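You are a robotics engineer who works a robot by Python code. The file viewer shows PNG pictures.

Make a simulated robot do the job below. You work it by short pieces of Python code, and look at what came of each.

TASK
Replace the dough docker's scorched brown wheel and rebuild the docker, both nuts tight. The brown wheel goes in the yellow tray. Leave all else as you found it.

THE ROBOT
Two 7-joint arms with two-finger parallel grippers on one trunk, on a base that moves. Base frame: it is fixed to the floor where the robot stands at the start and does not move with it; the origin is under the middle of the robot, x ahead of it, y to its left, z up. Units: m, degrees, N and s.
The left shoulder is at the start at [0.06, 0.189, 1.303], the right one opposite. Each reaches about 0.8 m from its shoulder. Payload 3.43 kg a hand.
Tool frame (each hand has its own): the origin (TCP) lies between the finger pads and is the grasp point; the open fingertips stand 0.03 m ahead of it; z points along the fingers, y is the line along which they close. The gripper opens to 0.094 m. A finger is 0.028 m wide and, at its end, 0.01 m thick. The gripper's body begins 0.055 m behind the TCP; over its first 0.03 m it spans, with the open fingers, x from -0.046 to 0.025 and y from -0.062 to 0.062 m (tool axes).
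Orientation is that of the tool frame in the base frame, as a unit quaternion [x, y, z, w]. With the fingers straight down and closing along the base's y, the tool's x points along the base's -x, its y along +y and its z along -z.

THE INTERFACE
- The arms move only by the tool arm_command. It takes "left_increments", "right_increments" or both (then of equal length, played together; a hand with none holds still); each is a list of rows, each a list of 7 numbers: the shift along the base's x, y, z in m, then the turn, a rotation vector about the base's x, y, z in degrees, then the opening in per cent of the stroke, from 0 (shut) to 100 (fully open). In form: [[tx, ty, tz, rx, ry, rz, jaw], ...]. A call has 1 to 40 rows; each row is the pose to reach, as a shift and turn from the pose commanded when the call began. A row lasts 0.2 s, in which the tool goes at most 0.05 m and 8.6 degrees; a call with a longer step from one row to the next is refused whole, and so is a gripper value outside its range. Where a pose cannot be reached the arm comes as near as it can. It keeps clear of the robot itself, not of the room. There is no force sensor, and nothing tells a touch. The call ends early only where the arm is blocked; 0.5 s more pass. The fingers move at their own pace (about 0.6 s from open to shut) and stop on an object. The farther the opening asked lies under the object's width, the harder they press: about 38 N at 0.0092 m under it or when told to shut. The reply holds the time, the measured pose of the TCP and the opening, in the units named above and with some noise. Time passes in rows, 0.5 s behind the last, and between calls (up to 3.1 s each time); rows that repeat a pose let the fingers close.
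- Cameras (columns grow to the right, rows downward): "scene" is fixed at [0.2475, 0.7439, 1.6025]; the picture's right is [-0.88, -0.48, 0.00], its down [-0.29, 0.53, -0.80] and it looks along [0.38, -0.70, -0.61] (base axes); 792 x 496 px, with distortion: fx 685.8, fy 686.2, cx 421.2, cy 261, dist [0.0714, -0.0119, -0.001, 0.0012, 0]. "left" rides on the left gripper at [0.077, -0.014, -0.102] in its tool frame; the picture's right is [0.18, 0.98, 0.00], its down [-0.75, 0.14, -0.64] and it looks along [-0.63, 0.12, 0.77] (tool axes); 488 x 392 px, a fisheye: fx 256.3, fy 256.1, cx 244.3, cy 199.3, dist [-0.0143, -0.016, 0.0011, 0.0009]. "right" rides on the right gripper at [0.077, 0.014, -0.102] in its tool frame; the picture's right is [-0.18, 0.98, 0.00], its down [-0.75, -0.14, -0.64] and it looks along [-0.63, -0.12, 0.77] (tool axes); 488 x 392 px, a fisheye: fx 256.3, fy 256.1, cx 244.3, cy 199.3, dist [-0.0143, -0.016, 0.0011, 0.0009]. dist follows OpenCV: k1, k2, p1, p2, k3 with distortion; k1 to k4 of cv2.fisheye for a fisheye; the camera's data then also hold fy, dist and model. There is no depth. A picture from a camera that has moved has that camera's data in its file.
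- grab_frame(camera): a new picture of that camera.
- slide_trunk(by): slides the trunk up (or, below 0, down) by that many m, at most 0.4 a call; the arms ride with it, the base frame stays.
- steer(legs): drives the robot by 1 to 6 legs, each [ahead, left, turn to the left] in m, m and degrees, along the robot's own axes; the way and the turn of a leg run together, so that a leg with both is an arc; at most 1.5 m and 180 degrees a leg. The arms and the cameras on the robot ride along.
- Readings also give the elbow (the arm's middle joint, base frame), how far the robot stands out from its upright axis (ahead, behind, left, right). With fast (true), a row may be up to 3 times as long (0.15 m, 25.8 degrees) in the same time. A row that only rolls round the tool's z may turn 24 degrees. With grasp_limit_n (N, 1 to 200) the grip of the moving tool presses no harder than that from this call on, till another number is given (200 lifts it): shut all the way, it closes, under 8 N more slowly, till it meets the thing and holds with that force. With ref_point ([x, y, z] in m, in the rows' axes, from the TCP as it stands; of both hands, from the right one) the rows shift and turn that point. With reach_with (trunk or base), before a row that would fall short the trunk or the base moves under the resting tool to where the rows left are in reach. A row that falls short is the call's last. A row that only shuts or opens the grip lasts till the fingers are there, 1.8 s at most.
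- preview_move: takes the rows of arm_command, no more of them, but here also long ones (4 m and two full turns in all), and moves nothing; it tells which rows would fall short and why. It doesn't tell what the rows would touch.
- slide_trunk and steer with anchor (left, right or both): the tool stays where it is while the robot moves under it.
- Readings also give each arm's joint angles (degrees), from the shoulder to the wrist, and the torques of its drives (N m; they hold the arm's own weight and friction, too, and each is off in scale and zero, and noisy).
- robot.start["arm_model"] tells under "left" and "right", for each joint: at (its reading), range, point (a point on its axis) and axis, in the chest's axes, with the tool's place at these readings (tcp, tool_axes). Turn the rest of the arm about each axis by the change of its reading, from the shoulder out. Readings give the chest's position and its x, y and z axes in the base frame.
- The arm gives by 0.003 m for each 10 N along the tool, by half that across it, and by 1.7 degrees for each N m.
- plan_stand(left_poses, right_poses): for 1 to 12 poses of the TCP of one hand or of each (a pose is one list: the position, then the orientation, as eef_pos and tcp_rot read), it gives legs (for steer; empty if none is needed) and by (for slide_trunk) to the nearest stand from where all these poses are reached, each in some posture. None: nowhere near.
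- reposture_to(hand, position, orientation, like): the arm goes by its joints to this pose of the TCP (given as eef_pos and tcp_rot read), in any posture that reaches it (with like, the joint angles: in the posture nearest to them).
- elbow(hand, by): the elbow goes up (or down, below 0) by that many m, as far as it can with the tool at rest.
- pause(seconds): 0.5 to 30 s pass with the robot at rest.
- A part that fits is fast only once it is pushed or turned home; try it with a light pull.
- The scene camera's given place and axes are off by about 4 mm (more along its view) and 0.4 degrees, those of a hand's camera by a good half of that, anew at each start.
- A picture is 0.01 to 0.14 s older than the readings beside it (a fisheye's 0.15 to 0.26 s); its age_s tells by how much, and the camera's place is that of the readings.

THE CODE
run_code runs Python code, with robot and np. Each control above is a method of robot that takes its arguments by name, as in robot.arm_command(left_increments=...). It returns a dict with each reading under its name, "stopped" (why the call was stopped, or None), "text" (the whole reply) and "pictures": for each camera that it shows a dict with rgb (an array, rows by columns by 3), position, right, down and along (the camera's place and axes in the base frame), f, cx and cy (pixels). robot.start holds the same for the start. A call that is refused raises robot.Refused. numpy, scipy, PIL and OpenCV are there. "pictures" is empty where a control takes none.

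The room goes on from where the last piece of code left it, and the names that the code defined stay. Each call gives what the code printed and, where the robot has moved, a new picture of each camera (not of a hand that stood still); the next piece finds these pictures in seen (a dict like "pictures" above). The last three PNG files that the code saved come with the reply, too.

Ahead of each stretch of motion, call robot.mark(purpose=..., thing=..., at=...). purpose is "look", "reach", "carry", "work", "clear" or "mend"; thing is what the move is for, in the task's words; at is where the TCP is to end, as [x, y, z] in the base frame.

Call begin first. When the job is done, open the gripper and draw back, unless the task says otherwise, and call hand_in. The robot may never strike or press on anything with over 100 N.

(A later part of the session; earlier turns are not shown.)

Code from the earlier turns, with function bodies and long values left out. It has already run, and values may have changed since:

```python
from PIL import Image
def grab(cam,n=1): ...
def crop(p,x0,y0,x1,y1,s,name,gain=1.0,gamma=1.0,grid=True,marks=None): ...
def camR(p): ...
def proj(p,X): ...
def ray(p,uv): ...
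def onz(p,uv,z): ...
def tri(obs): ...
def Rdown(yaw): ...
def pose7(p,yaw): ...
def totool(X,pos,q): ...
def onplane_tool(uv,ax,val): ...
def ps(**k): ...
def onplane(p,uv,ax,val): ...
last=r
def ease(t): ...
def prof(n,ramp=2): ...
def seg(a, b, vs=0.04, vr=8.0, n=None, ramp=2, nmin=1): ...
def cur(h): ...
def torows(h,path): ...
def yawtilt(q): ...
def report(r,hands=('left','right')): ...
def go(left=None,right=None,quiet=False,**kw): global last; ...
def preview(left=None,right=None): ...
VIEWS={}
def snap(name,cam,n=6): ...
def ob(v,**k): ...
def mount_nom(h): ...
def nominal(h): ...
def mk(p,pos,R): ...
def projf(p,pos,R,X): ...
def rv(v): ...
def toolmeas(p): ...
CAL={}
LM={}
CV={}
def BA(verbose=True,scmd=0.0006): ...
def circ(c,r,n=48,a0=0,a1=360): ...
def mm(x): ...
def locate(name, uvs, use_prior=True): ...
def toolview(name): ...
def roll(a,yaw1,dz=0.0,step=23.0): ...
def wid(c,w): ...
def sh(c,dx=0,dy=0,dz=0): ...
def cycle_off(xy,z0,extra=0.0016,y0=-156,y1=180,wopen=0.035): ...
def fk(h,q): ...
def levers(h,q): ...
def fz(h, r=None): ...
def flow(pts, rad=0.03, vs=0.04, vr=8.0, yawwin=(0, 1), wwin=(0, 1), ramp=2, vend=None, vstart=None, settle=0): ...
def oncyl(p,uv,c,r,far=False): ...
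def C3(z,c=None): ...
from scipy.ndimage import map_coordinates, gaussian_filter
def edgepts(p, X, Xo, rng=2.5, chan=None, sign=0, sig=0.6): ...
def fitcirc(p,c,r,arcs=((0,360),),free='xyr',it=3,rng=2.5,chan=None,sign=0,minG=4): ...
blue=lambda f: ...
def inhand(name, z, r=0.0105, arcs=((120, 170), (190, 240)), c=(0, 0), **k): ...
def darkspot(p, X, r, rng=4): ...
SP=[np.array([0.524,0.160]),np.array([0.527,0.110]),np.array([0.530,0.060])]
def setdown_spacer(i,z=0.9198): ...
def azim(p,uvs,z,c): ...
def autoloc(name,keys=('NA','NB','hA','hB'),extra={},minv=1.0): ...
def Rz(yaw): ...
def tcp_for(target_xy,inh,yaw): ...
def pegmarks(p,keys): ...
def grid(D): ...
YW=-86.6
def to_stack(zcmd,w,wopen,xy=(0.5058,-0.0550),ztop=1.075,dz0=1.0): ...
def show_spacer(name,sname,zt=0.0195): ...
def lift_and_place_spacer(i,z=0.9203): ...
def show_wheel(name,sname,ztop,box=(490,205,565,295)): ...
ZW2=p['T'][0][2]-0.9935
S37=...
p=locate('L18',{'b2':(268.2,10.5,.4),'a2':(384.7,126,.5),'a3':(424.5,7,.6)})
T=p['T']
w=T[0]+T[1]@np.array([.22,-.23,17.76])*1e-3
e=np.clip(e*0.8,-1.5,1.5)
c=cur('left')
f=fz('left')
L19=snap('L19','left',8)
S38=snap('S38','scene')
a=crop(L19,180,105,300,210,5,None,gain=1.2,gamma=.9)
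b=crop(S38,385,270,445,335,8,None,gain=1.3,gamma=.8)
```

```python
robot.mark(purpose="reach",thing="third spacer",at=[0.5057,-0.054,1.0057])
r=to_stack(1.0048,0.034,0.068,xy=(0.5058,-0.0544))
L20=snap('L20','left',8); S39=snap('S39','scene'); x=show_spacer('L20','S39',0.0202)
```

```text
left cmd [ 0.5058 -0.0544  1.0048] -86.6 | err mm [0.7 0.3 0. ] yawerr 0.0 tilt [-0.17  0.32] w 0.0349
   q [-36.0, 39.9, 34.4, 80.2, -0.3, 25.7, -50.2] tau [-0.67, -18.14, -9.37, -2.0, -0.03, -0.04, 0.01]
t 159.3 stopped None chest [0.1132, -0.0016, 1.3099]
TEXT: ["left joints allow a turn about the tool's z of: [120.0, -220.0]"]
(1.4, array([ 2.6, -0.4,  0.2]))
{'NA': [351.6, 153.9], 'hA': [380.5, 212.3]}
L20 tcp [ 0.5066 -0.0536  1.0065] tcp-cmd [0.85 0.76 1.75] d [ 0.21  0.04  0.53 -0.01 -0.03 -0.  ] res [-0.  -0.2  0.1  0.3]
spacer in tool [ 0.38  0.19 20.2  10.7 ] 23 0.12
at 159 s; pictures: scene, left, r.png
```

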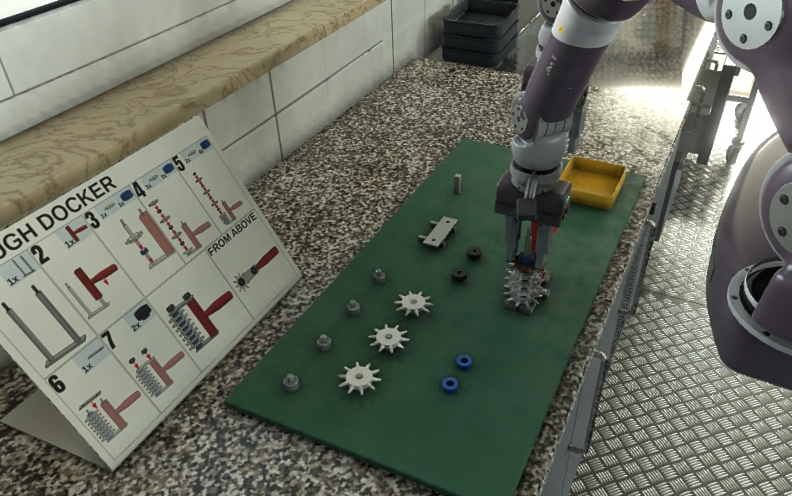

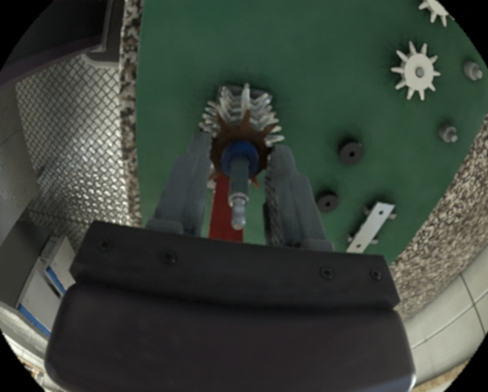

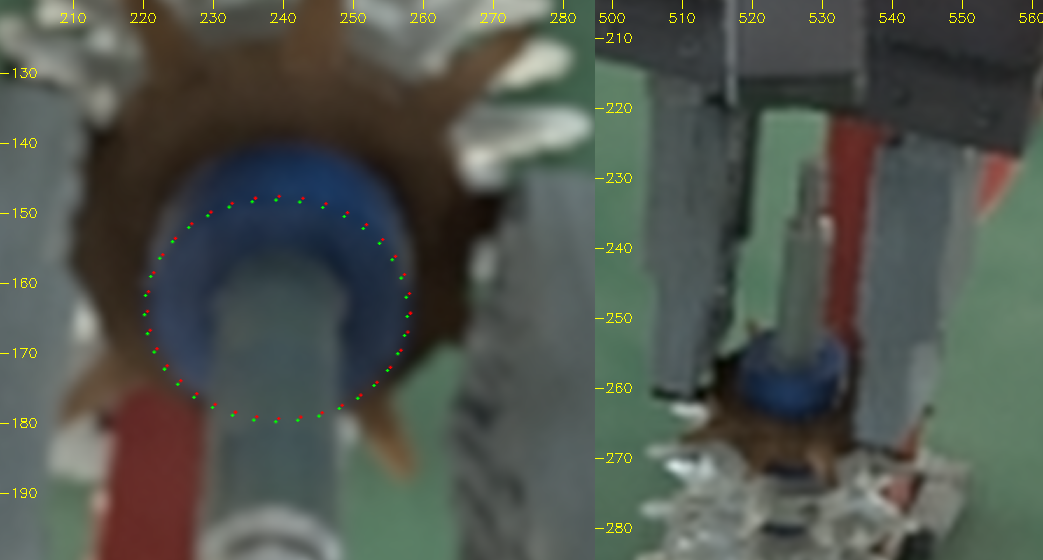

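```python
robot.mark(purpose="carry",thing="third spacer",at=[0.530,0.06,0.921])
b=wid(sh(cur('left'),0.0,0.0,-0.5),0.028)
r=go(left=[b,wid(b,0),wid(b,0)],grasp_limit_n=14); print(fz('left'))
L21=snap('L21','left',6); p=autoloc('L21')
if 0.019<last['left_grip_width']<0.023:
    c=cur('left'); i=2
    path=flow([c,[c[0],c[1],1.092],[SP[i][0],SP[i][1],1.092],[SP[i][0],SP[i][1],0.9204,YW,0]],rad=[0.018,0.05],vend=0.008,vstart=0.012,settle=1)
    r=go(left=path); print(fz('left'))
    L22=snap('L22','left'); S40=snap('S40','scene')
    pS=mk(S40,*CAL['sc']); u=proj(pS,[*SP[2],.9])[0].astype(int)
    a=crop(L22,200,120,280,190,7,None,gain=1.5,gamma=.8); c=crop(S40,u[0]-32,u[1]-35,u[0]+32,u[1]+35,7,None,gain=1.5,gamma=.8); d=crop(S40,495,220,560,290,7,None,gain=1.5,gamma=.8)
    Image.fromarray(np.hstack([a,c,d])).save('r.png')
```

```text
left cmd [ 0.5058 -0.0544  1.0043] -86.6 | err mm [-0.8  0.7  1.8] yawerr 0.0 tilt [-0.25  0.24] w 0.0211
   q [-36.1, 40.0, 34.4, 80.1, -0.3, 25.7, -50.2] tau [-0.57, -17.79, -9.26, -2.01, -0.02, 0.08, 0.02]
t 161.0 stopped None chest [0.1131, -0.0015, 1.3099]
TEXT: ["left joints allow a turn about the tool's z of: [120.0, -220.0]"]
(0.8, array([ 1.7, -0.8,  0.2]))
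{'NA': [352.8, 155.2], 'NB': [328.3, 205.4], 'hA': [381.5, 213.5]}
L21 tcp [ 0.5053 -0.0528  1.006 ] tcp-cmd [-0.47  1.56  1.74] d [ 0.2   0.58 -0.04  0.01 -0.01  0.02] res [-0.1 -0.1  0.1 -0.1  0.1  0.2]
left cmd [0.53   0.06   0.9204] -86.6 | err mm [-2.1 -1.7  2. ] yawerr -0.08 tilt [-0.25  0.24] w 0.0211
   q [-20.0, 49.5, 39.5, 76.8, -0.4, 14.3, -66.2] tau [0.11, -14.87, -6.8, -1.33, -0.02, -0.42, -0.04]
t 164.7 stopped None chest [0.1126, -0.0005, 1.3099]
TEXT: ["left joints allow a turn about the tool's z of: [100.0, -240.0]"]
(-4.5, array([-4.8, -5.2,  5.8]))
at 165 s; pictures: scene, left, r.png
```

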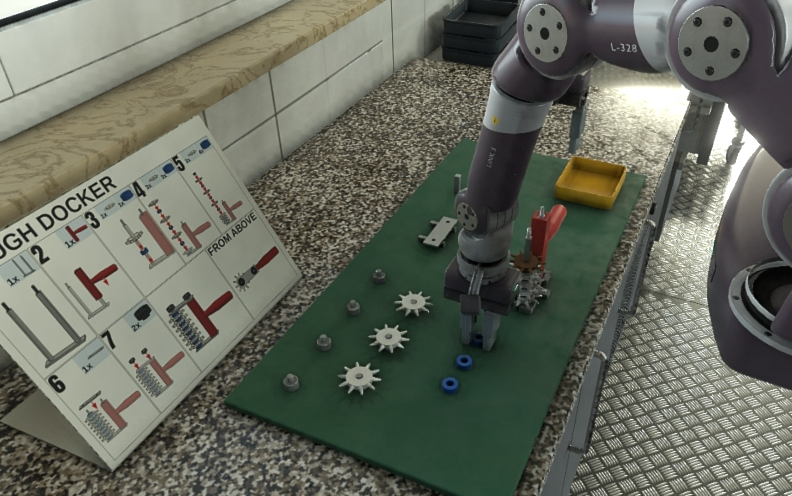

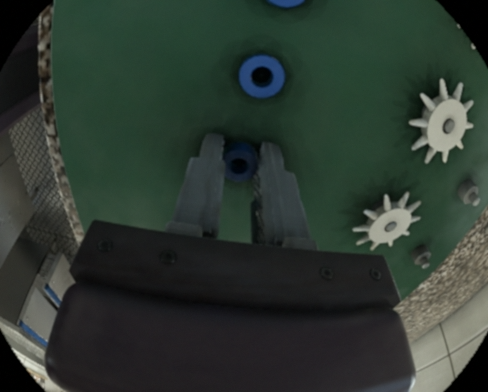

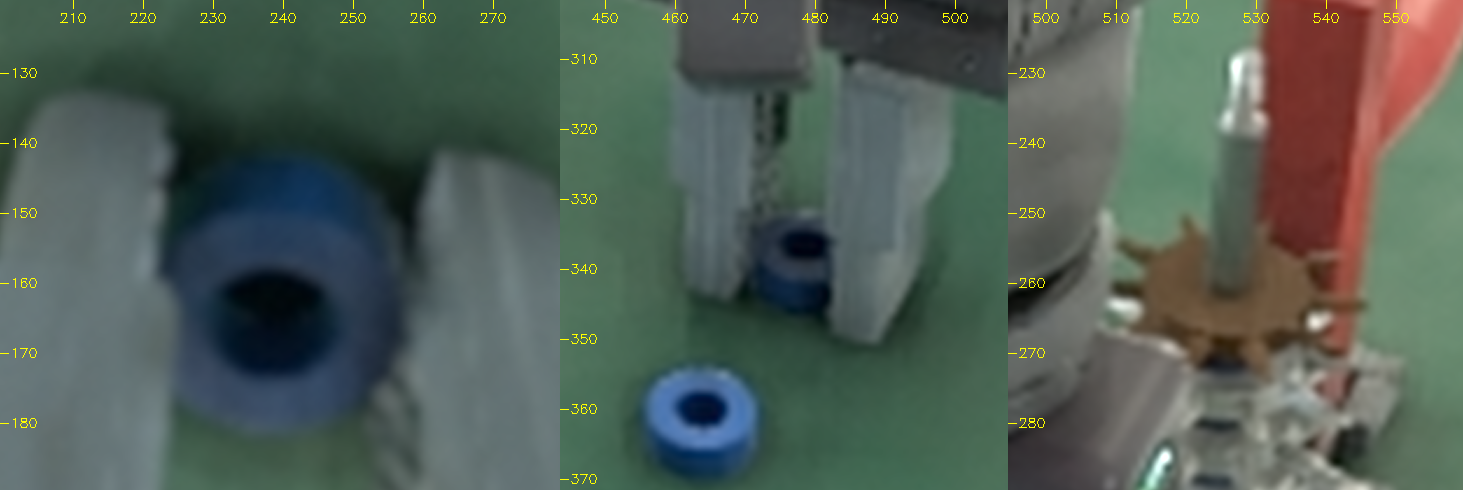

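```python
robot.mark(purpose="reach",thing="scorched brown wheel (right hand) and spare wheel (left hand)",at=[0.5057,-0.054,0.9965])
c=cur('left'); c1=wid(sh(c,dz=1.0),0.034); t=(0.6356,0.2127)
Lp=[c1]+flow([c1,[c[0],c[1],0.975],[t[0],t[1],0.975],[t[0],t[1],0.9286,YW,0.070]],rad=[0.035,0.025],wwin=(.15,.6),vend=0.01,settle=1)
c=cur('right'); t=(0.5060,-0.0547)
Rp=[c]*3+flow([c,[t[0],t[1],1.085],[t[0],t[1],0.9957,93.4,0.072]],rad=0.025,vend=0.01,settle=1)
print(len(Lp),len(Rp))
r=go(left=Lp,right=Rp); print(fz('left'),fz('right'))
L23=snap('L23','left',8); R27=snap('R27','right',8); S41=snap('S41','scene')
p=autoloc('R27'); zt=p['T'][0][2]-0.9775
xb=inhand('R27',zt,r=.0178,arcs=((0,360),),free='xy',rng=4,minG=2); print('brown',xb)
p=locate('L23',{}); xs=inhand('L23',p['T'][0][2]-0.9122,r=.0178,arcs=((0,360),),free='xy',rng=4); print('spare',xs)
ims=[]
for nm,x in(('R27',xb[0]),('L23',xs[0])):
    tv=toolview(nm); sp=np.array([[x[0]*1e-3+.030*np.cos(a),x[1]*1e-3+.030*np.sin(a),x[2]*1e-3+.004] for a in np.radians(np.arange(0,360,36))])
    ims.append(crop(VIEWS[nm],175,105,305,210,5,None,gain=1.5,gamma=.8,marks=[(proj(tv,circ(x[:3]*1e-3,.0178,48)),(255,0,0)),(proj(tv,sp),(0,255,0))]))
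Image.fromarray(np.hstack(ims)).save('r.png')
```

```text
14 17
left cmd [0.6356 0.2127 0.9286] -86.6 | err mm [-1.  -1.8  0.4] yawerr 0.0 tilt [-0.24 -0.09] w 0.07
   q [2.8, 61.3, 28.2, 60.9, 0.3, 29.7, -89.6] tau [-0.46, -19.92, -9.83, -2.51, 0.02, 0.05, -0.01]
right cmd [ 0.506  -0.0547  0.9957] 93.4 | err mm [-0.6  0.7  0.4] yawerr -0.08 tilt [-0.07 -0.25] w 0.0732
   q [-22.0, 33.9, 40.1, 90.1, -0.9, 15.8, -70.4] tau [0.03, -8.4, -10.47, -3.49, 0.03, 0.12, 0.13]
t 168.9 stopped None chest [0.1135, 0.0013, 1.3094]
TEXT: ["left joints allow a turn about the tool's z of: [80.0, -260.0]", "right joints allow a turn about the tool's z of: [240.0, -100.0]"]
(0.9, array([1.3, 0.1, 0.7])) (-0.5, array([-1.4,  1.1, -0.5]))
{'NA': [113.6, 133.6], 'NB': [88.2, 67.2], 'hA': [34.2, 99.0], 'hB': [17.6, 47.8]}
R27 tcp [ 0.5041 -0.0541  0.9962] tcp-cmd [-1.85  0.64  0.47] d [-1.26  0.15 -0.34  0.01  0.04 -0.05] res [ 0.1  0.   0.1  0.3  0.2  0.1 -0.2 -0.6]
brown (array([ 0.85, -0.65, 18.67, 17.8 ]), 52, 0.14)
L23 tcp [0.6342 0.2114 0.9292] tcp-cmd [-1.37 -1.32  0.62] d [0. 0. 0. 0. 0. 0.] res 
spare (array([ 0.8 ,  1.04, 17.02, 17.8 ]), 65, 0.48)
at 169 s; pictures: scene, right, left, r.png
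```

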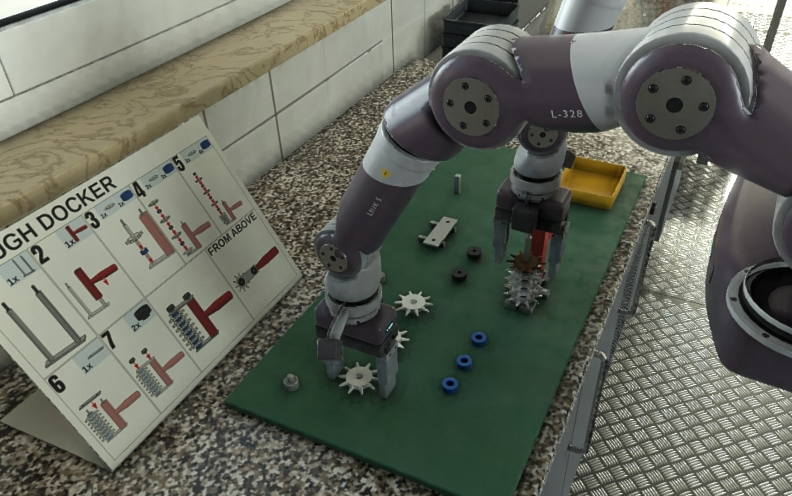

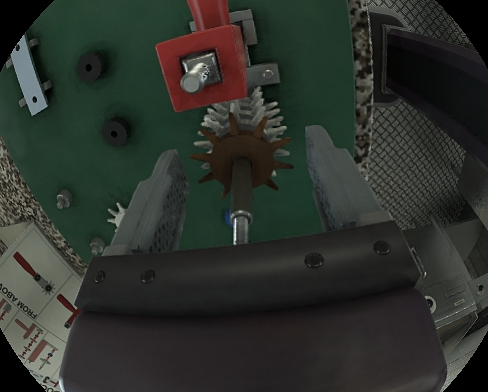

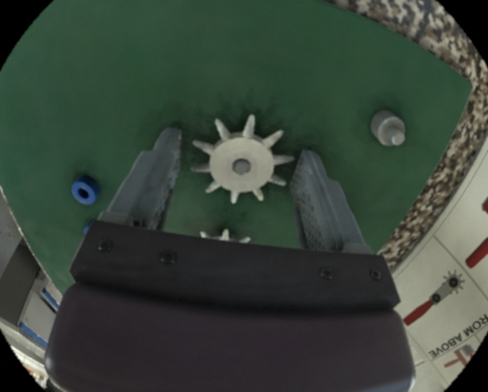

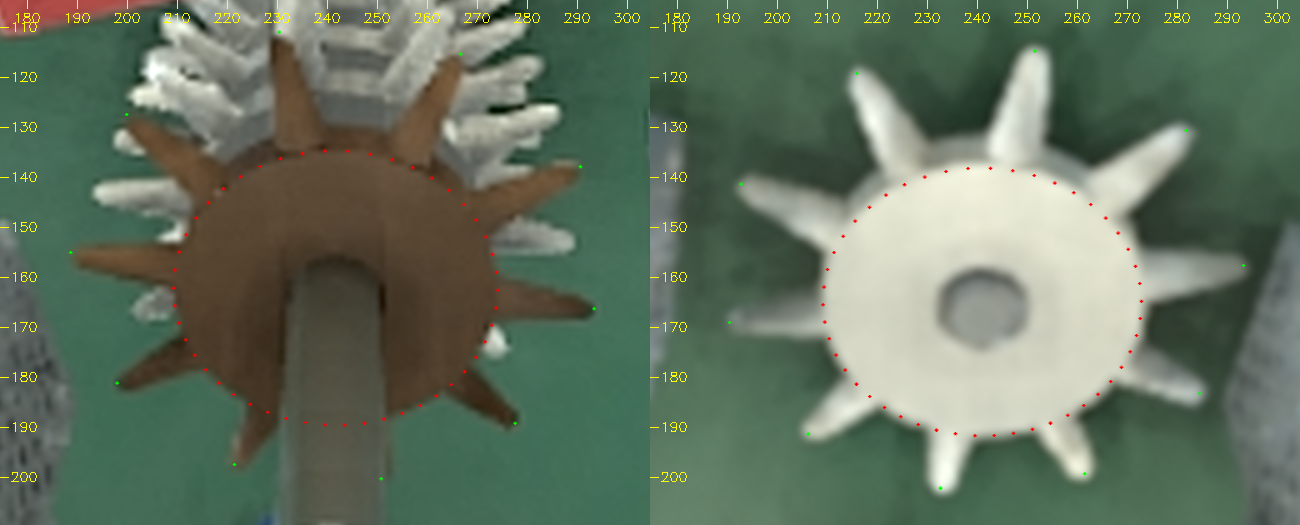

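```python
l=wid(sh(cur('left'),0.9,0.7,0),0.064); rr=wid(sh(cur('right'),0.7,-0.6,0),0.064)
r=go(left=[l,wid(l,0),wid(l,0)],right=[rr,wid(rr,0),wid(rr,0)],grasp_limit_n=16); print(fz('left'),fz('right'))
L24=snap('L24','left',6); R28=snap('R28','right',6)
pS=mk(VIEWS['S41'],*CAL['sc'])
for nm,o in (('+x+y',[(CV['S0'],(555.5,184.5)),(CV['R3'],(439,128.5))]),('+x-y',[(CV['S0'],(574,157)),(CV['R3'],(477.5,153)),(CV['R1'],(99,203))]),('-x-y',[(CV['R3'],(447,202)),(CV['R1'],(65,149))])):
    print(nm,tri(o))
def rect(c,a,b,ang,z,n=12):
    R=rv([0,0,np.radians(ang)])[:2,:2]; P_=[c+R@np.array(s)*1 for s in((a,b),(-a,b),(-a,-b),(a,-b))]
    return np.vstack([np.c_[np.linspace(P_[i-1],P_[i],n),np.full(n,z)] for i in range(4)])
TC=np.array([0.515,-0.431])
ims=[]
for p,box in((CV['R3'],(388,110,488,210)),(CV['R1'],(58,108,158,208)),(pS,(545,130,645,230))):
    ims.append(crop(p,*box,6,None,gain=1.2,gamma=.8,marks=[(proj(p,rect(TC,.06,.068,3.4,.923)),(255,0,0)),(proj(p,rect(TC,.057,.065,3.4,.896)),(0,0,255))]))
Image.fromarray(np.hstack(ims)).save('r.png')
```

```text
left cmd [0.6365 0.2134 0.9286] -86.6 | err mm [-0.1  0.6  0. ] yawerr 0.0 tilt [-0.08 -0.08] w 0.0567
   q [2.9, 61.3, 28.1, 60.8, 0.2, 29.7, -89.7] tau [-0.43, -19.74, -9.86, -2.63, 0.02, 0.02, 0.03]
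right cmd [ 0.5067 -0.0553  0.9957] 93.4 | err mm [0.  0.7 0. ] yawerr -0.08 tilt [ 0.17 -0.16] w 0.0566
   q [-22.0, 33.7, 40.1, 90.3, -0.8, 15.6, -70.6] tau [-0.06, -8.35, -10.39, -3.44, -0.01, 0.05, 0.14]
t 170.4 stopped None chest [0.1135, 0.0014, 1.3094]
TEXT: ["left joints allow a turn about the tool's z of: [80.0, -260.0]", "right joints allow a turn about the tool's z of: [240.0, -100.0]"]
(0.6, array([0.8, 0. , 1.2])) (-0.7, array([-1.5,  0.8, -1.1]))
+x+y (array([ 0.5658, -0.3666,  0.9245]), [array([ 0.02, -0.01]), array([-0.01, -0.03])])
+x-y (array([ 0.5752, -0.4938,  0.92  ]), [array([-1.25, -0.55]), array([0.23, 0.73]), array([-0.05, -1.54])])
-x-y (array([ 0.4689, -0.5012,  0.9205]), [array([0.27, 0.09]), array([ 0.2 , -0.33])])
at 170 s; pictures: scene, right, left, r.png
```

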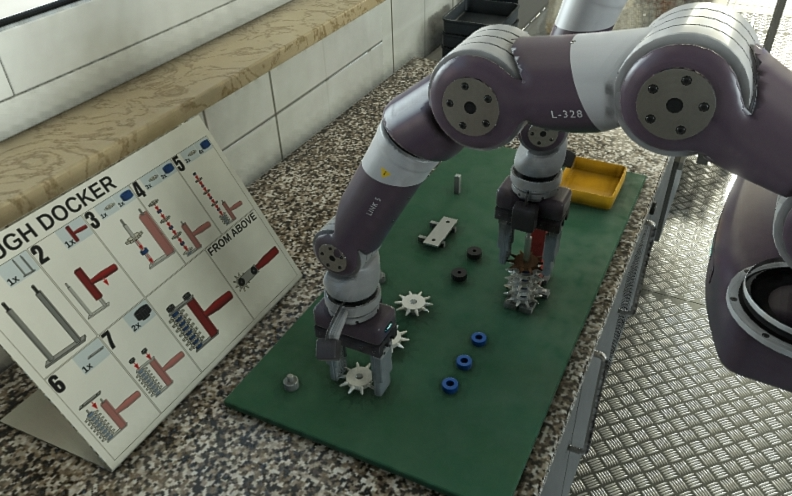

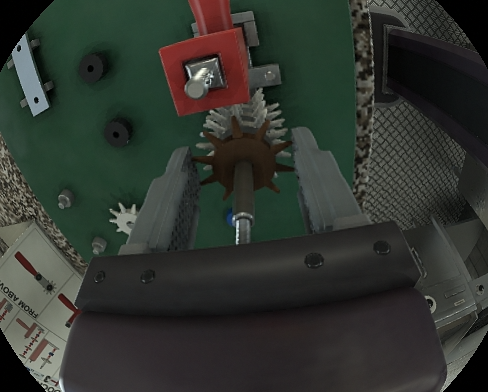

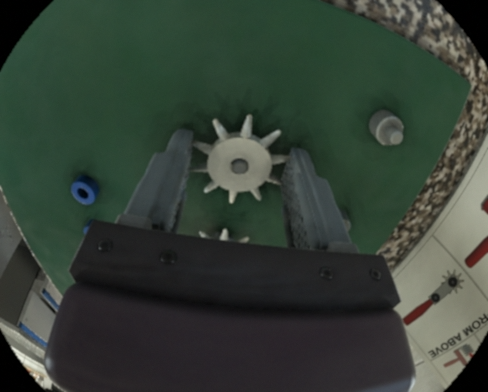

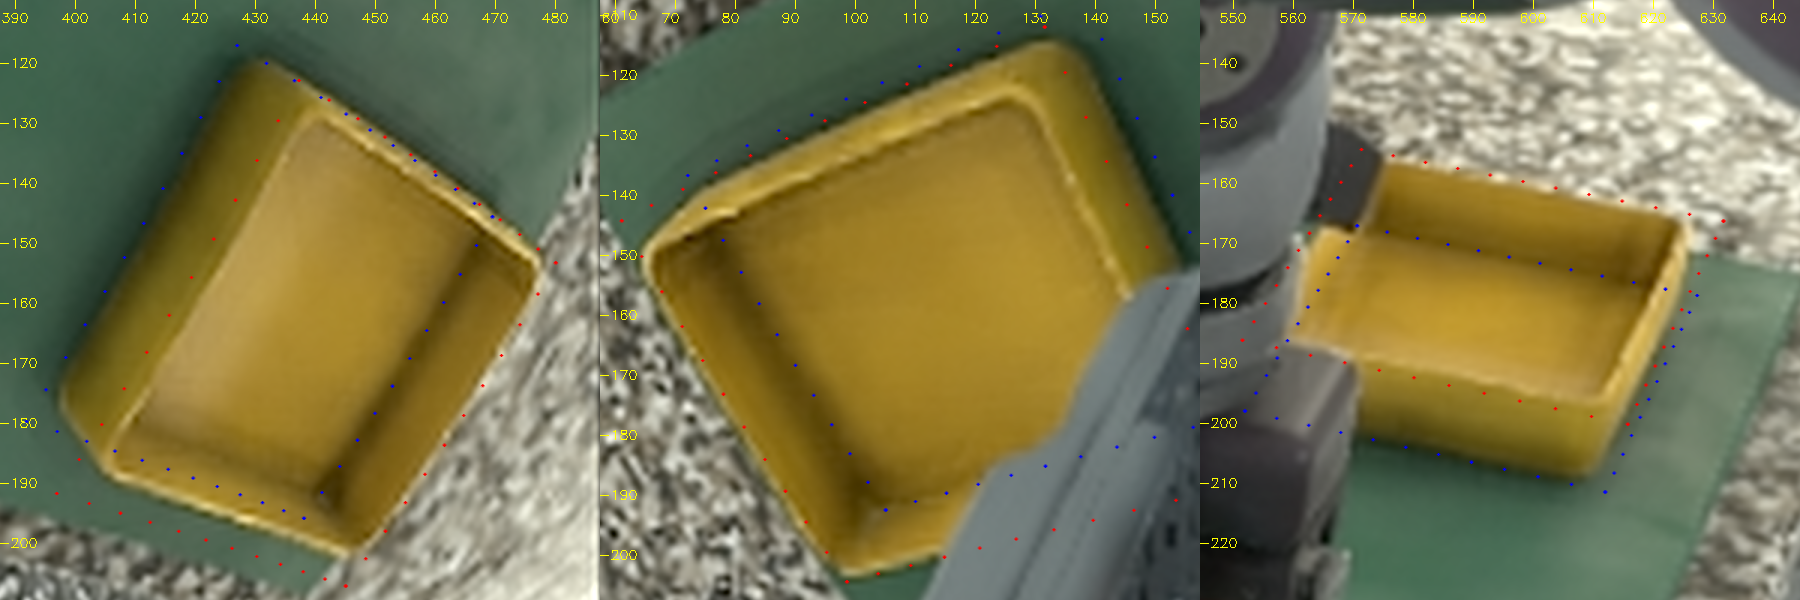

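```python
xs=inhand('L24',0.0170,r=.0178,arcs=((0,360),)); print('spare in hand',xs)
robot.mark(purpose="carry",thing="brown wheel to the yellow tray (right hand), new wheel to the axle (left hand)",at=[0.518,-0.434,0.9235])
TC=np.array([0.518,-0.434]); AXW=np.array([0.5057,-0.0540])
c=cur('right')
Rp=flow([c,[c[0],c[1],1.092],[TC[0],TC[1]-.001,1.092],[TC[0],TC[1]-.001,0.9235,3.4,0]],rad=[0.018,0.09],yawwin=(.2,.8),vend=0.008,vstart=0.012,settle=1)
c=cur('left'); t=tcp_for(AXW,xs[0][:2],YW)-np.array([0.0,0.0005]); print(t)
Lp=[c]*3+flow([c,[c[0],c[1],1.095],[t[0],t[1],1.095],[t[0],t[1],1.0522,YW,0]],rad=[0.09,0.018],vend=0.007,vstart=0.01,settle=2)
print(len(Lp),len(Rp))
n=max(len(Lp),len(Rp)); print('min gap',min(np.linalg.norm(Lp[min(i,len(Lp)-1)][:2]-Rp[min(i,len(Rp)-1)][:2]) for i in range(n)))
r=go(left=Lp,right=Rp); print(fz('left'),fz('right'))
L25=snap('L25','left',10); R29=snap('R29','right',6); S42=snap('S42','scene')
p=autoloc('L25'); print(inhand('L25',0.0170,r=.0178,arcs=((0,360),)))
tv=toolview('L25')
a=crop(L25,215,140,265,190,12,None,gain=1.2,gamma=.9,marks=[(proj(p,circ([*AXW,1.036],.002,12)),(255,0,0))]); b=crop(S42,503,205,553,255,12,None,gain=1.3,gamma=.8); c_=crop(R29,170,90,320,240,4,None,gain=1.5,gamma=.8)
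Image.fromarray(np.hstack([a,b,c_])).save('r.png')
```

```text
spare in hand (array([ 0.89, -0.14, 17.  , 18.03]), 72, 0.13)
[ 0.5059 -0.0554]
25 26
min gap 0.29840866274289024
left cmd [ 0.5059 -0.0554  1.0522] -86.6 | err mm [0.  0.6 1.8] yawerr 0.0 tilt [0. 0.] w 0.0567
   q [-36.0, 33.1, 33.1, 83.5, 0.2, 30.2, -50.7] tau [-0.33, -17.02, -9.73, -2.36, 0.0, 0.09, -0.04]
right cmd [ 0.518  -0.435   0.9235] 3.4 | err mm [-0.3 -1.1  1.7] yawerr -0.19 tilt [0. 0.] w 0.0566
   q [35.5, 55.6, 32.8, 69.4, -0.1, 22.1, -38.7] tau [-0.4, -8.62, -9.31, -4.06, 0.08, -0.24, 0.1]
t 176.5 stopped None chest [0.112, -0.001, 1.3105]
TEXT: ["left joints allow a turn about the tool's z of: [120.0, -220.0]", "right joints allow a turn about the tool's z of: [210.0, -130.0]"]
(0.2, array([ 0.8, -0.5, -0.8])) (-5.4, array([-6.2, -4.6, -0.6]))
{'NA': [338.7, 131.1], 'hA': [369.1, 187.4]}
L25 tcp [ 0.5056 -0.0551  1.0534] tcp-cmd [-0.26  0.31  1.22] d [-0.24  0.29 -0.32  0.01  0.02  0.01] res [ 0.  -0.  -0.1 -0.1]
(array([ 0.93, -0.12, 17.  , 17.99]), 69, 0.23)
at 176 s; pictures: scene, right, left, r.png
```

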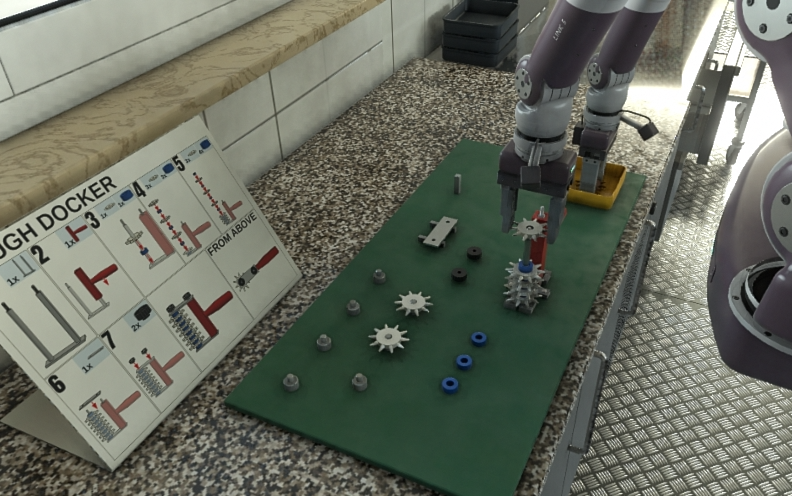

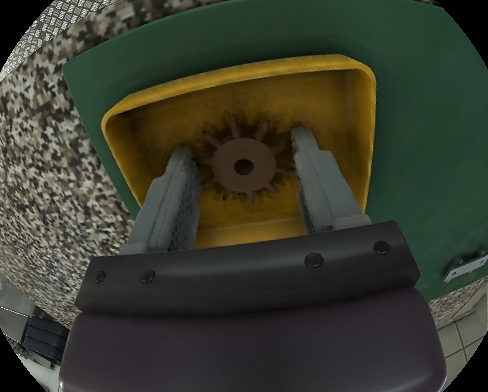

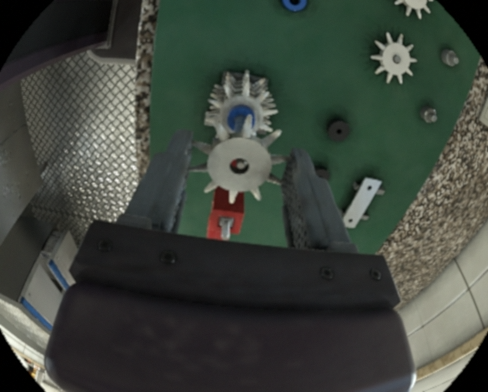

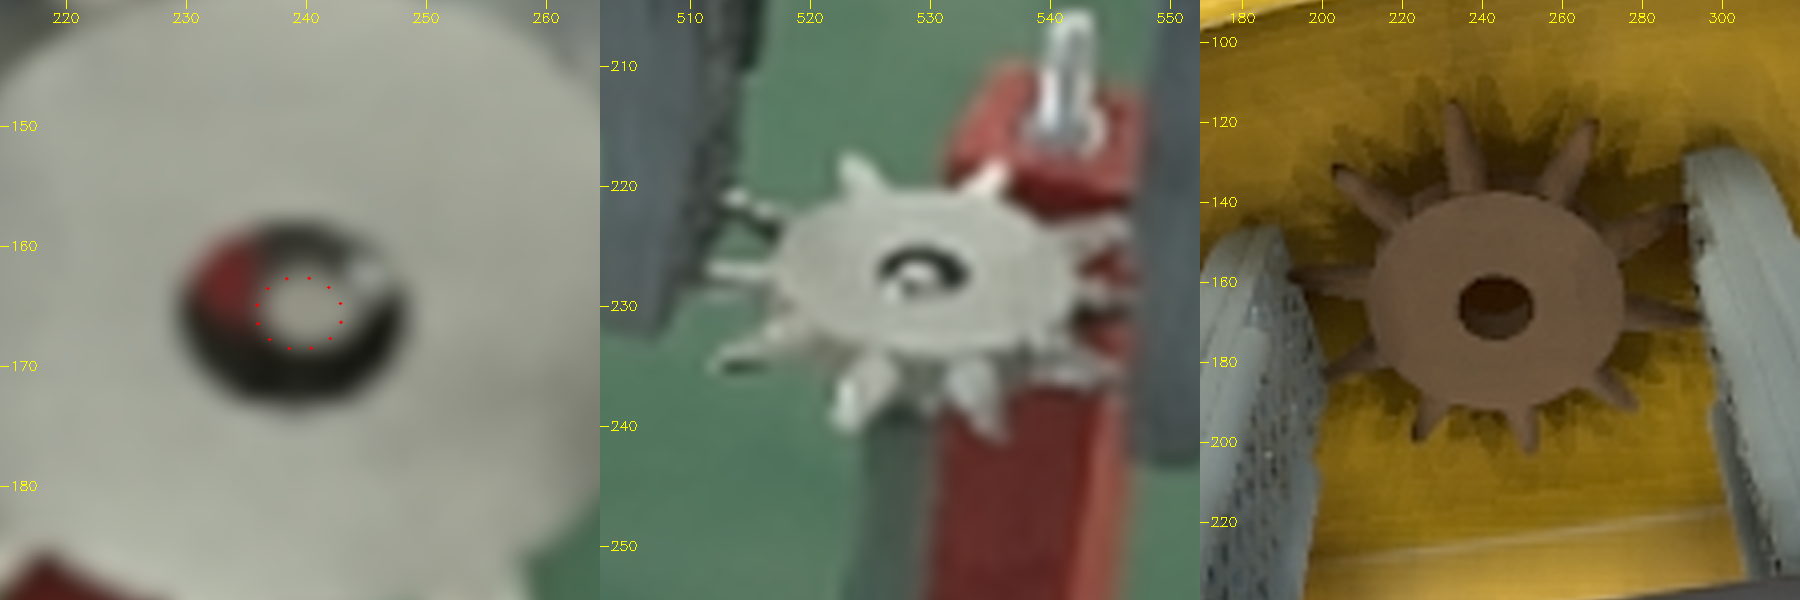

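```python
robot.mark(purpose="carry",thing="new wheel onto the axle",at=[0.5057,-0.055,0.9945])
c=cur('left'); ex,ey=0.6,0.15
Lp=[sh(c,ex,ey,-2),sh(c,ex,ey,-5),sh(c,ex,ey,-8),sh(c,ex,ey,-10.5),sh(c,ex,ey,-13)]
Rp=[wid(sh(cur('right'),dz=1.2),0.067)]
r=go(left=Lp,right=Rp); f=fz('left'); print(f)
L26=snap('L26','left',8); p=autoloc('L26'); print(inhand('L26',0.0170,r=.0178,arcs=((0,360),)))
if f[0]>-4:
    b=cur('left'); b[2]=0.9935
    r=go(left=seg(cur('left'),b,vs=0.009)+[b]); print(fz('left'))
L27=snap('L27','left',8); S43=snap('S43','scene'); p=autoloc('L27'); print(inhand('L27',0.0170,r=.0178,arcs=((0,360),)))
a=crop(L26,180,105,300,210,5,None,gain=1.2,gamma=.9); a2=crop(L27,180,105,300,210,5,None,gain=1.2,gamma=.9); b=crop(S43,490,220,565,295,7,None,gain=1.3,gamma=.8)
Image.fromarray(np.hstack([a,a2,b])).save('r.png')
```

```text
left cmd [ 0.5065 -0.0552  1.0392] -86.6 | err mm [0.  0.2 1.2] yawerr 0.0 tilt [ 0.08 -0.08] w 0.0567
   q [-35.9, 34.8, 33.8, 82.7, 0.2, 28.7, -50.9] tau [-0.01, -17.25, -9.22, -2.02, -0.03, 0.17, -0.04]
right cmd [ 0.518  -0.435   0.9247] 3.4 | err mm [-0.7 -1.1  0.5] yawerr -0.19 tilt [0. 0.] w 0.0667
   q [35.6, 55.4, 32.9, 69.7, -0.1, 21.8, -38.8] tau [-0.1, -8.99, -8.95, -2.95, 0.01, 0.15, 0.13]
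t 177.7 stopped None chest [0.1125, -0.0015, 1.309]
TEXT: ["left joints allow a turn about the tool's z of: [120.0, -220.0]", "right joints allow a turn about the tool's z of: [210.0, -130.0]"]
(-0.1, array([ 1.2, -1.7, -1.9]))
{'NA': [341.3, 136.4], 'hA': [371.8, 193.4]}
L26 tcp [ 0.5066 -0.0547  1.0404] tcp-cmd [0.07 0.5  1.19] d [ 0.28 -0.21  0.35 -0.01 -0.02 -0.02] res [ 0.1 -0.1 -0.1  0.2]
(array([ 0.93, -0.12, 17.  , 17.99]), 68, 0.24)
left cmd [ 0.5065 -0.0552  0.9935] -86.6 | err mm [1.4 0.5 1.2] yawerr 0.0 tilt [0. 0.] w 0.0567
   q [-35.8, 41.8, 34.9, 78.5, 0.3, 24.8, -51.0] tau [-0.26, -18.02, -9.28, -1.99, -0.08, -0.13, -0.01]
t 179.6 stopped None chest [0.1124, -0.0015, 1.309]
TEXT: ["left joints allow a turn about the tool's z of: [120.0, -220.0]"]
(1.0, array([ 1.9, -0.6,  0.5]))
{'NA': [355.8, 158.4], 'hA': [384.3, 218.0]}
L27 tcp [ 0.5076 -0.0547  0.9942] tcp-cmd [1.08 0.48 0.67] d [-0.18  0.11 -0.16  0.    0.01  0.  ] res [-0. -0.  0.  0.]
(array([ 0.84, -0.13, 17.  , 17.96]), 52, 0.24)
at 180 s; pictures: scene, right, left, r.png
```

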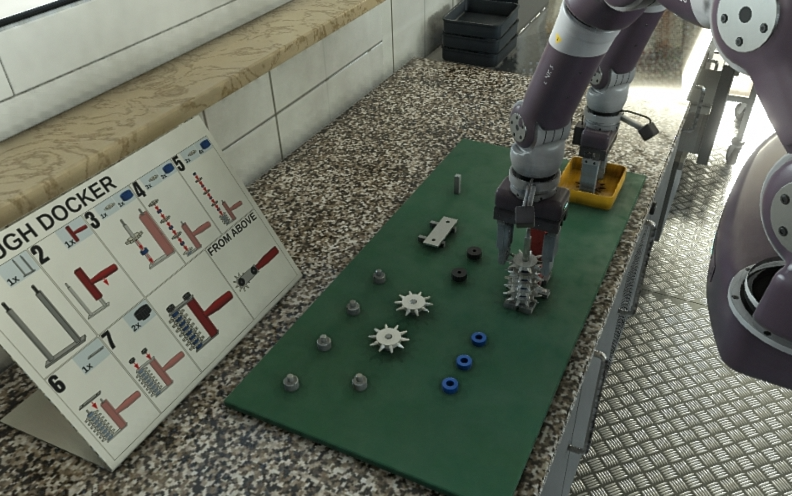

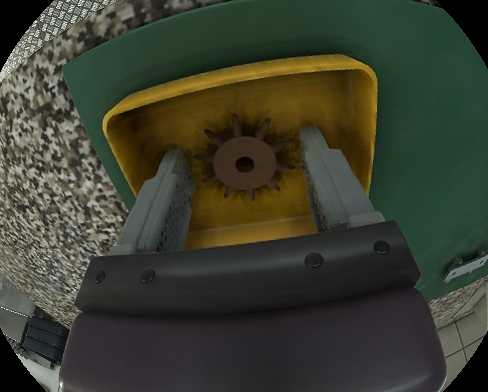

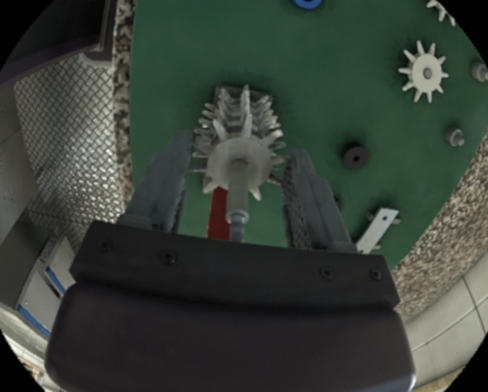

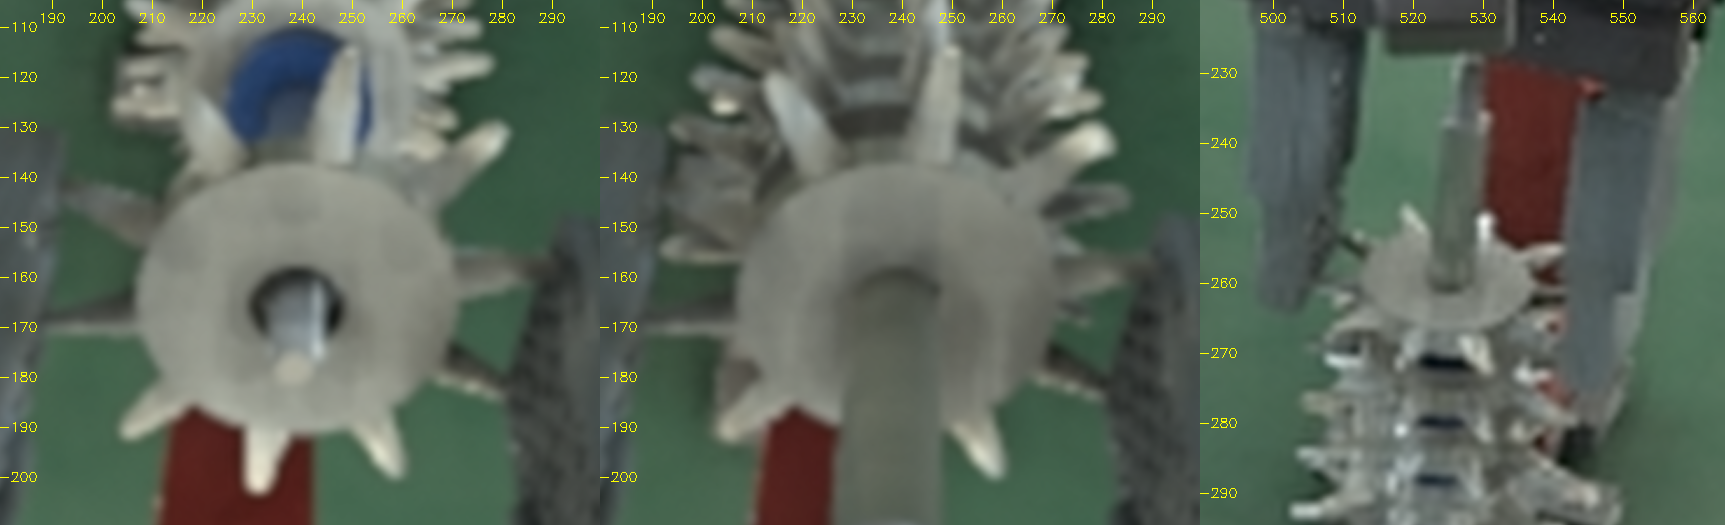

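```python
robot.mark(purpose="reach",thing="third spacer",at=[0.530,0.06,0.922])
def to_part(xy,z,w,wopen,ztop=1.075,wwin=(.35,.75)):
    c=cur('left'); c1=wid(c,wopen)
    return [c1]+flow([c1,[c[0],c[1],ztop],[xy[0],xy[1],ztop],[xy[0],xy[1],z,YW,w]],rad=[0.018,0.05],wwin=wwin,vend=0.01,settle=1)
Lp=to_part((0.5295,0.0597),0.9215,0.034,0.068)
c=cur('right'); Rp=flow([c,[c[0],c[1],1.03],[0.51,-0.26,1.11,3.4,0.042]],rad=0.06,wwin=(.35,.9),vstart=0.012)
r=go(left=Lp,right=Rp); print(fz('left'))
L28=snap('L28','left',8); R30=snap('R30','right',6); S44=snap('S44','scene')
def spacer_inhand(name,zt=0.0203,rng=4):
    x,n,m=inhand(name,zt,arcs=((125,235),),chan=blue,sign=-1,r=.0107,free='xy',rng=rng,minG=2)
    x2,n2,m2=inhand(name,zt,r=.0053,arcs=((0,360),),c=x[:2]*1e-3,free='xyr',minG=2); print('spacer outline',x,n,m,'bore',x2,n2,m2); return x,x2
x,x2=spacer_inhand('L28'); tv=toolview('L28')
a=crop(L28,200,120,280,195,7,None,gain=1.5,gamma=.8,marks=[(proj(tv,circ(x[:3]*1e-3,.0107,36)),(255,0,0)),(proj(tv,circ(x2[:3]*1e-3,x2[3]*1e-3,20)),(0,255,0))])
b=crop(S44,490,220,565,295,7,None,gain=1.3,gamma=.8); c_=crop(R30,340,50,445,155,5,None,gain=1.3,gamma=.8)
Image.fromarray(np.hstack([a,b,c_])).save('r.png')
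```

```text
left cmd [0.5295 0.0597 0.9215] -86.6 | err mm [-1.6  1.6  0.3] yawerr 0.0 tilt [0. 0.] w 0.0336
   q [-19.6, 49.0, 40.1, 77.0, 0.0, 13.8, -67.1] tau [-0.35, -16.18, -7.56, -1.47, -0.06, -0.08, 0.04]
right cmd [ 0.51 -0.26  1.11] 3.4 | err mm [-2.   0.3  1.3] yawerr -0.19 tilt [-0.24  0.34] w 0.0421
   q [11.8, 15.1, 34.9, 101.7, 0.3, 28.5, -15.3] tau [-0.4, -6.9, -10.82, -4.79, -0.01, 0.1, 0.11]
t 183.4 stopped None chest [0.1147, 0.0, 1.3092]
TEXT: ["left joints allow a turn about the tool's z of: [100.0, -240.0]", "right joints allow a turn about the tool's z of: [180.0, -150.0]"]
(-1.1, array([-1.2, -2.3,  7.4]))
spacer outline [-4.32 -0.15 20.3  10.7 ] 23 0.12 bore [-4.12 -0.1  20.3   5.19] 73 0.12
at 183 s; pictures: scene, right, left, r.png
```

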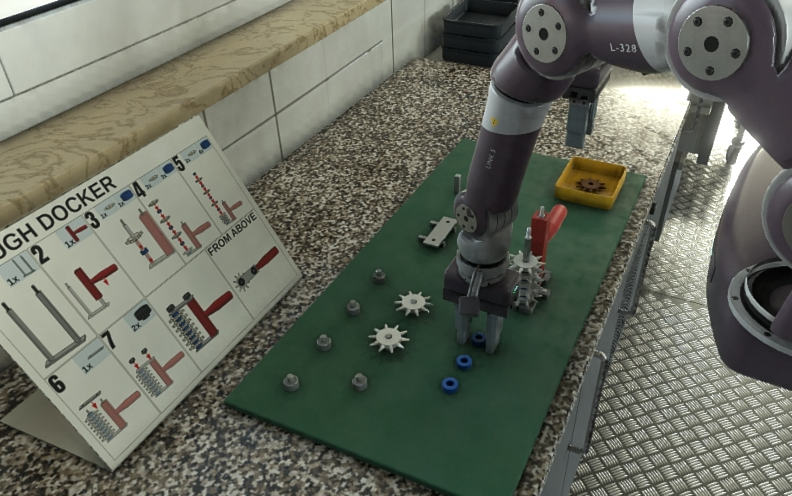

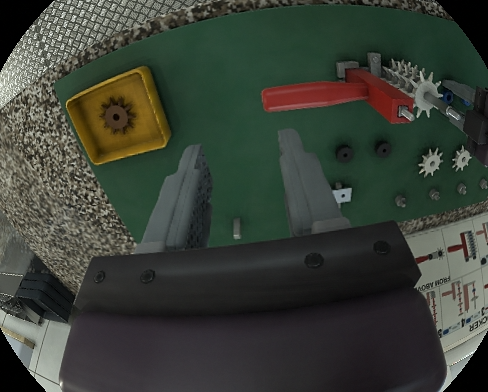

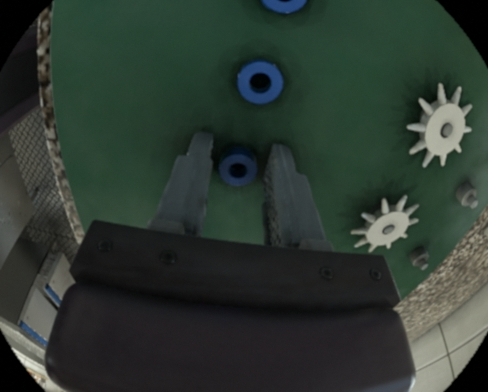

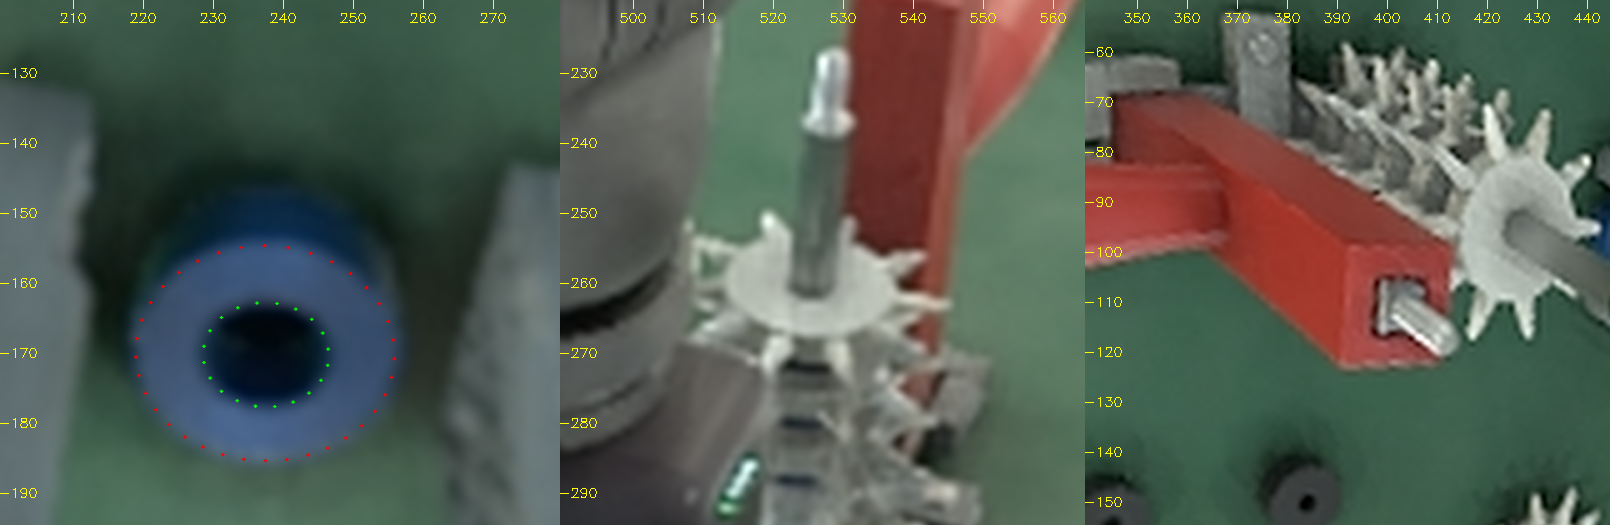

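```python
def stud_scene(name,c=None,z0=1.024,z1=1.034):
    # sideways shift of a stud in the scene picture, mm along the camera's right axis
    c=AXW if c is None else c; p=mk(VIEWS[name],*CAL['sc']); out=[]
    f=p['f32']; g=(f[...,1]-(f[...,0]+f[...,2])/2); red=f[...,0]-f[...,1]
    for z in np.arange(z0,z1,.002):
        s=np.arange(-.007,.00701,.00025); X=np.array([c[0],c[1],z])+s[:,None]*p['right']; U=proj(p,X)
        V=map_coordinates(f.min(2),[U[:,1],U[:,0]],order=1); lo=np.interp(s,[s[0],s[-1]],[V[:3].mean(),V[-3:].mean()]); w=np.clip((V-lo)/(np.percentile(V-lo,65)),0,1); out.append((w*s).sum()/w.sum())
    return round(np.mean(out)*1e3,2)
print([ (n,stud_scene(n)) for n in('S25','S29','S33','S38','S40','S44')])
b=wid(sh(cur('left'),0.3,-4.3,0),0.028)
robot.mark(purpose="carry",thing="third spacer onto the axle",at=[0.506,-0.054,1.0057])
r=go(left=[sh(cur('left'),0.2,-2.5,0),b,wid(b,0),wid(b,0)],grasp_limit_n=14); print(fz('left'))
L29=snap('L29','left',8); x,x2=spacer_inhand('L29')
```

```text
[('S25', np.float64(0.23)), ('S29', np.float64(0.06)), ('S33', np.float64(0.22)), ('S38', np.float64(-0.17)), ('S40', np.float64(-0.11)), ('S44', np.float64(-0.45))]
left cmd [0.5298 0.0554 0.9215] -86.6 | err mm [-0.1  1.8  1.6] yawerr -0.08 tilt [-0.33  0.15] w 0.0214
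   q [-20.4, 49.4, 39.7, 76.5, -0.4, 14.7, -65.9] tau [-0.67, -17.68, -8.34, -1.54, -0.09, 0.09, 0.01]
t 185.7 stopped None chest [0.1151, 0.0, 1.3091]
TEXT: ["left joints allow a turn about the tool's z of: [100.0, -230.0]"]
(2.2, array([2.6, 0.7, 7.9]))
spacer outline [ 1.32  0.03 20.3  10.7 ] 21 0.13 bore [ 1.29 -0.2  20.3   5.32] 67 0.13
at 186 s; pictures: scene, left
```

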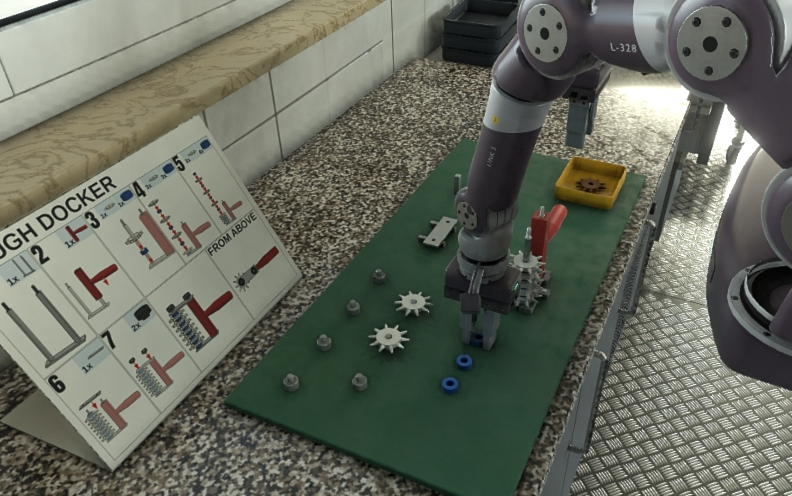

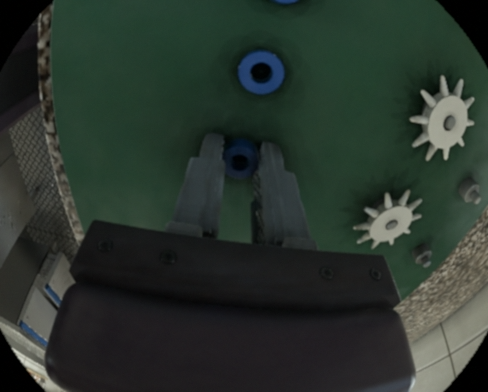

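```python
AXW=np.array([0.5062,-0.0540])
def to_stud(inh,ztool,ztop=1.095,off=(0.0,0.0005)):
    c=cur('left'); t=tcp_for(AXW,inh,YW)-np.array(off)
    path=flow([c,[c[0],c[1],ztop],[t[0],t[1],ztop],[t[0],t[1],1.036+ztool-0.0012,YW,0]],rad=[0.06,0.016],vend=0.007,vstart=0.01,settle=2)
    r=go(left=path); print(fz('left')); return r
def stud_view(name,sname,ztool,rbore=.0052):
    p=autoloc(name); T=p['T']; tv=toolview(name)
    xb,n,m=inhand(name,ztool,r=rbore,arcs=((90,270),),c=INH*1e-3,free='xy',minG=2,rng=2); print('bore',xb,n,m)
    st=T[1].T@(np.r_[AXW,1.036]-T[0]); print('stud (model) in tool',np.round(st*1e3,2))
    a=crop(VIEWS[name],218,143,260,185,14,None,gain=1.6,gamma=.8,marks=[(proj(tv,circ(st,.002,12)),(255,0,0)),(proj(tv,circ(xb[:3]*1e-3,rbore,24)),(0,255,0))]); b=crop(VIEWS[sname],508,207,550,249,14,None,gain=1.4,gamma=.8)
    Image.fromarray(np.hstack([a,b])).save('r.png'); return xb,st,T
INH=np.array([0.9,-0.1]); ZT=0.0210
r=to_stud(INH,ZT)
L30=snap('L30','left',10); S45=snap('S45','scene'); xb,st,T=stud_view('L30','S45',ZT)
```

```text
left cmd [ 0.5064 -0.0554  1.0558] -86.6 | err mm [ 1.5 -0.2  1.1] yawerr -0.08 tilt [-0.01  0.32] w 0.0214
   q [-36.1, 33.1, 32.7, 83.3, -0.2, 30.9, -50.4] tau [-0.48, -17.3, -9.88, -2.55, 0.0, -0.03, 0.03]
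t 189.3 stopped None chest [0.1149, -0.0004, 1.3091]
TEXT: ["left joints allow a turn about the tool's z of: [120.0, -220.0]"]
(0.7, array([ 1.4, -0.2,  0.1]))
{'NA': [336.5, 129.9], 'NB': [317.5, 176.4], 'hA': [367.2, 186.2], 'hB': [348.6, 219.2]}
L30 tcp [ 0.5074 -0.0553  1.0561] tcp-cmd [1.04 0.11 0.3 ] d [-0.77  0.06 -0.5   0.01  0.04 -0.  ] res [-0.1 -0.  -0.1 -0.   0.  -0.  -0.  -0.1]
bore [ 0.79  0.13 21.    5.2 ] 37 0.24
stud (model) in tool [ 1.26 -1.11 20.1 ]
at 189 s; pictures: scene, left, r.png
```

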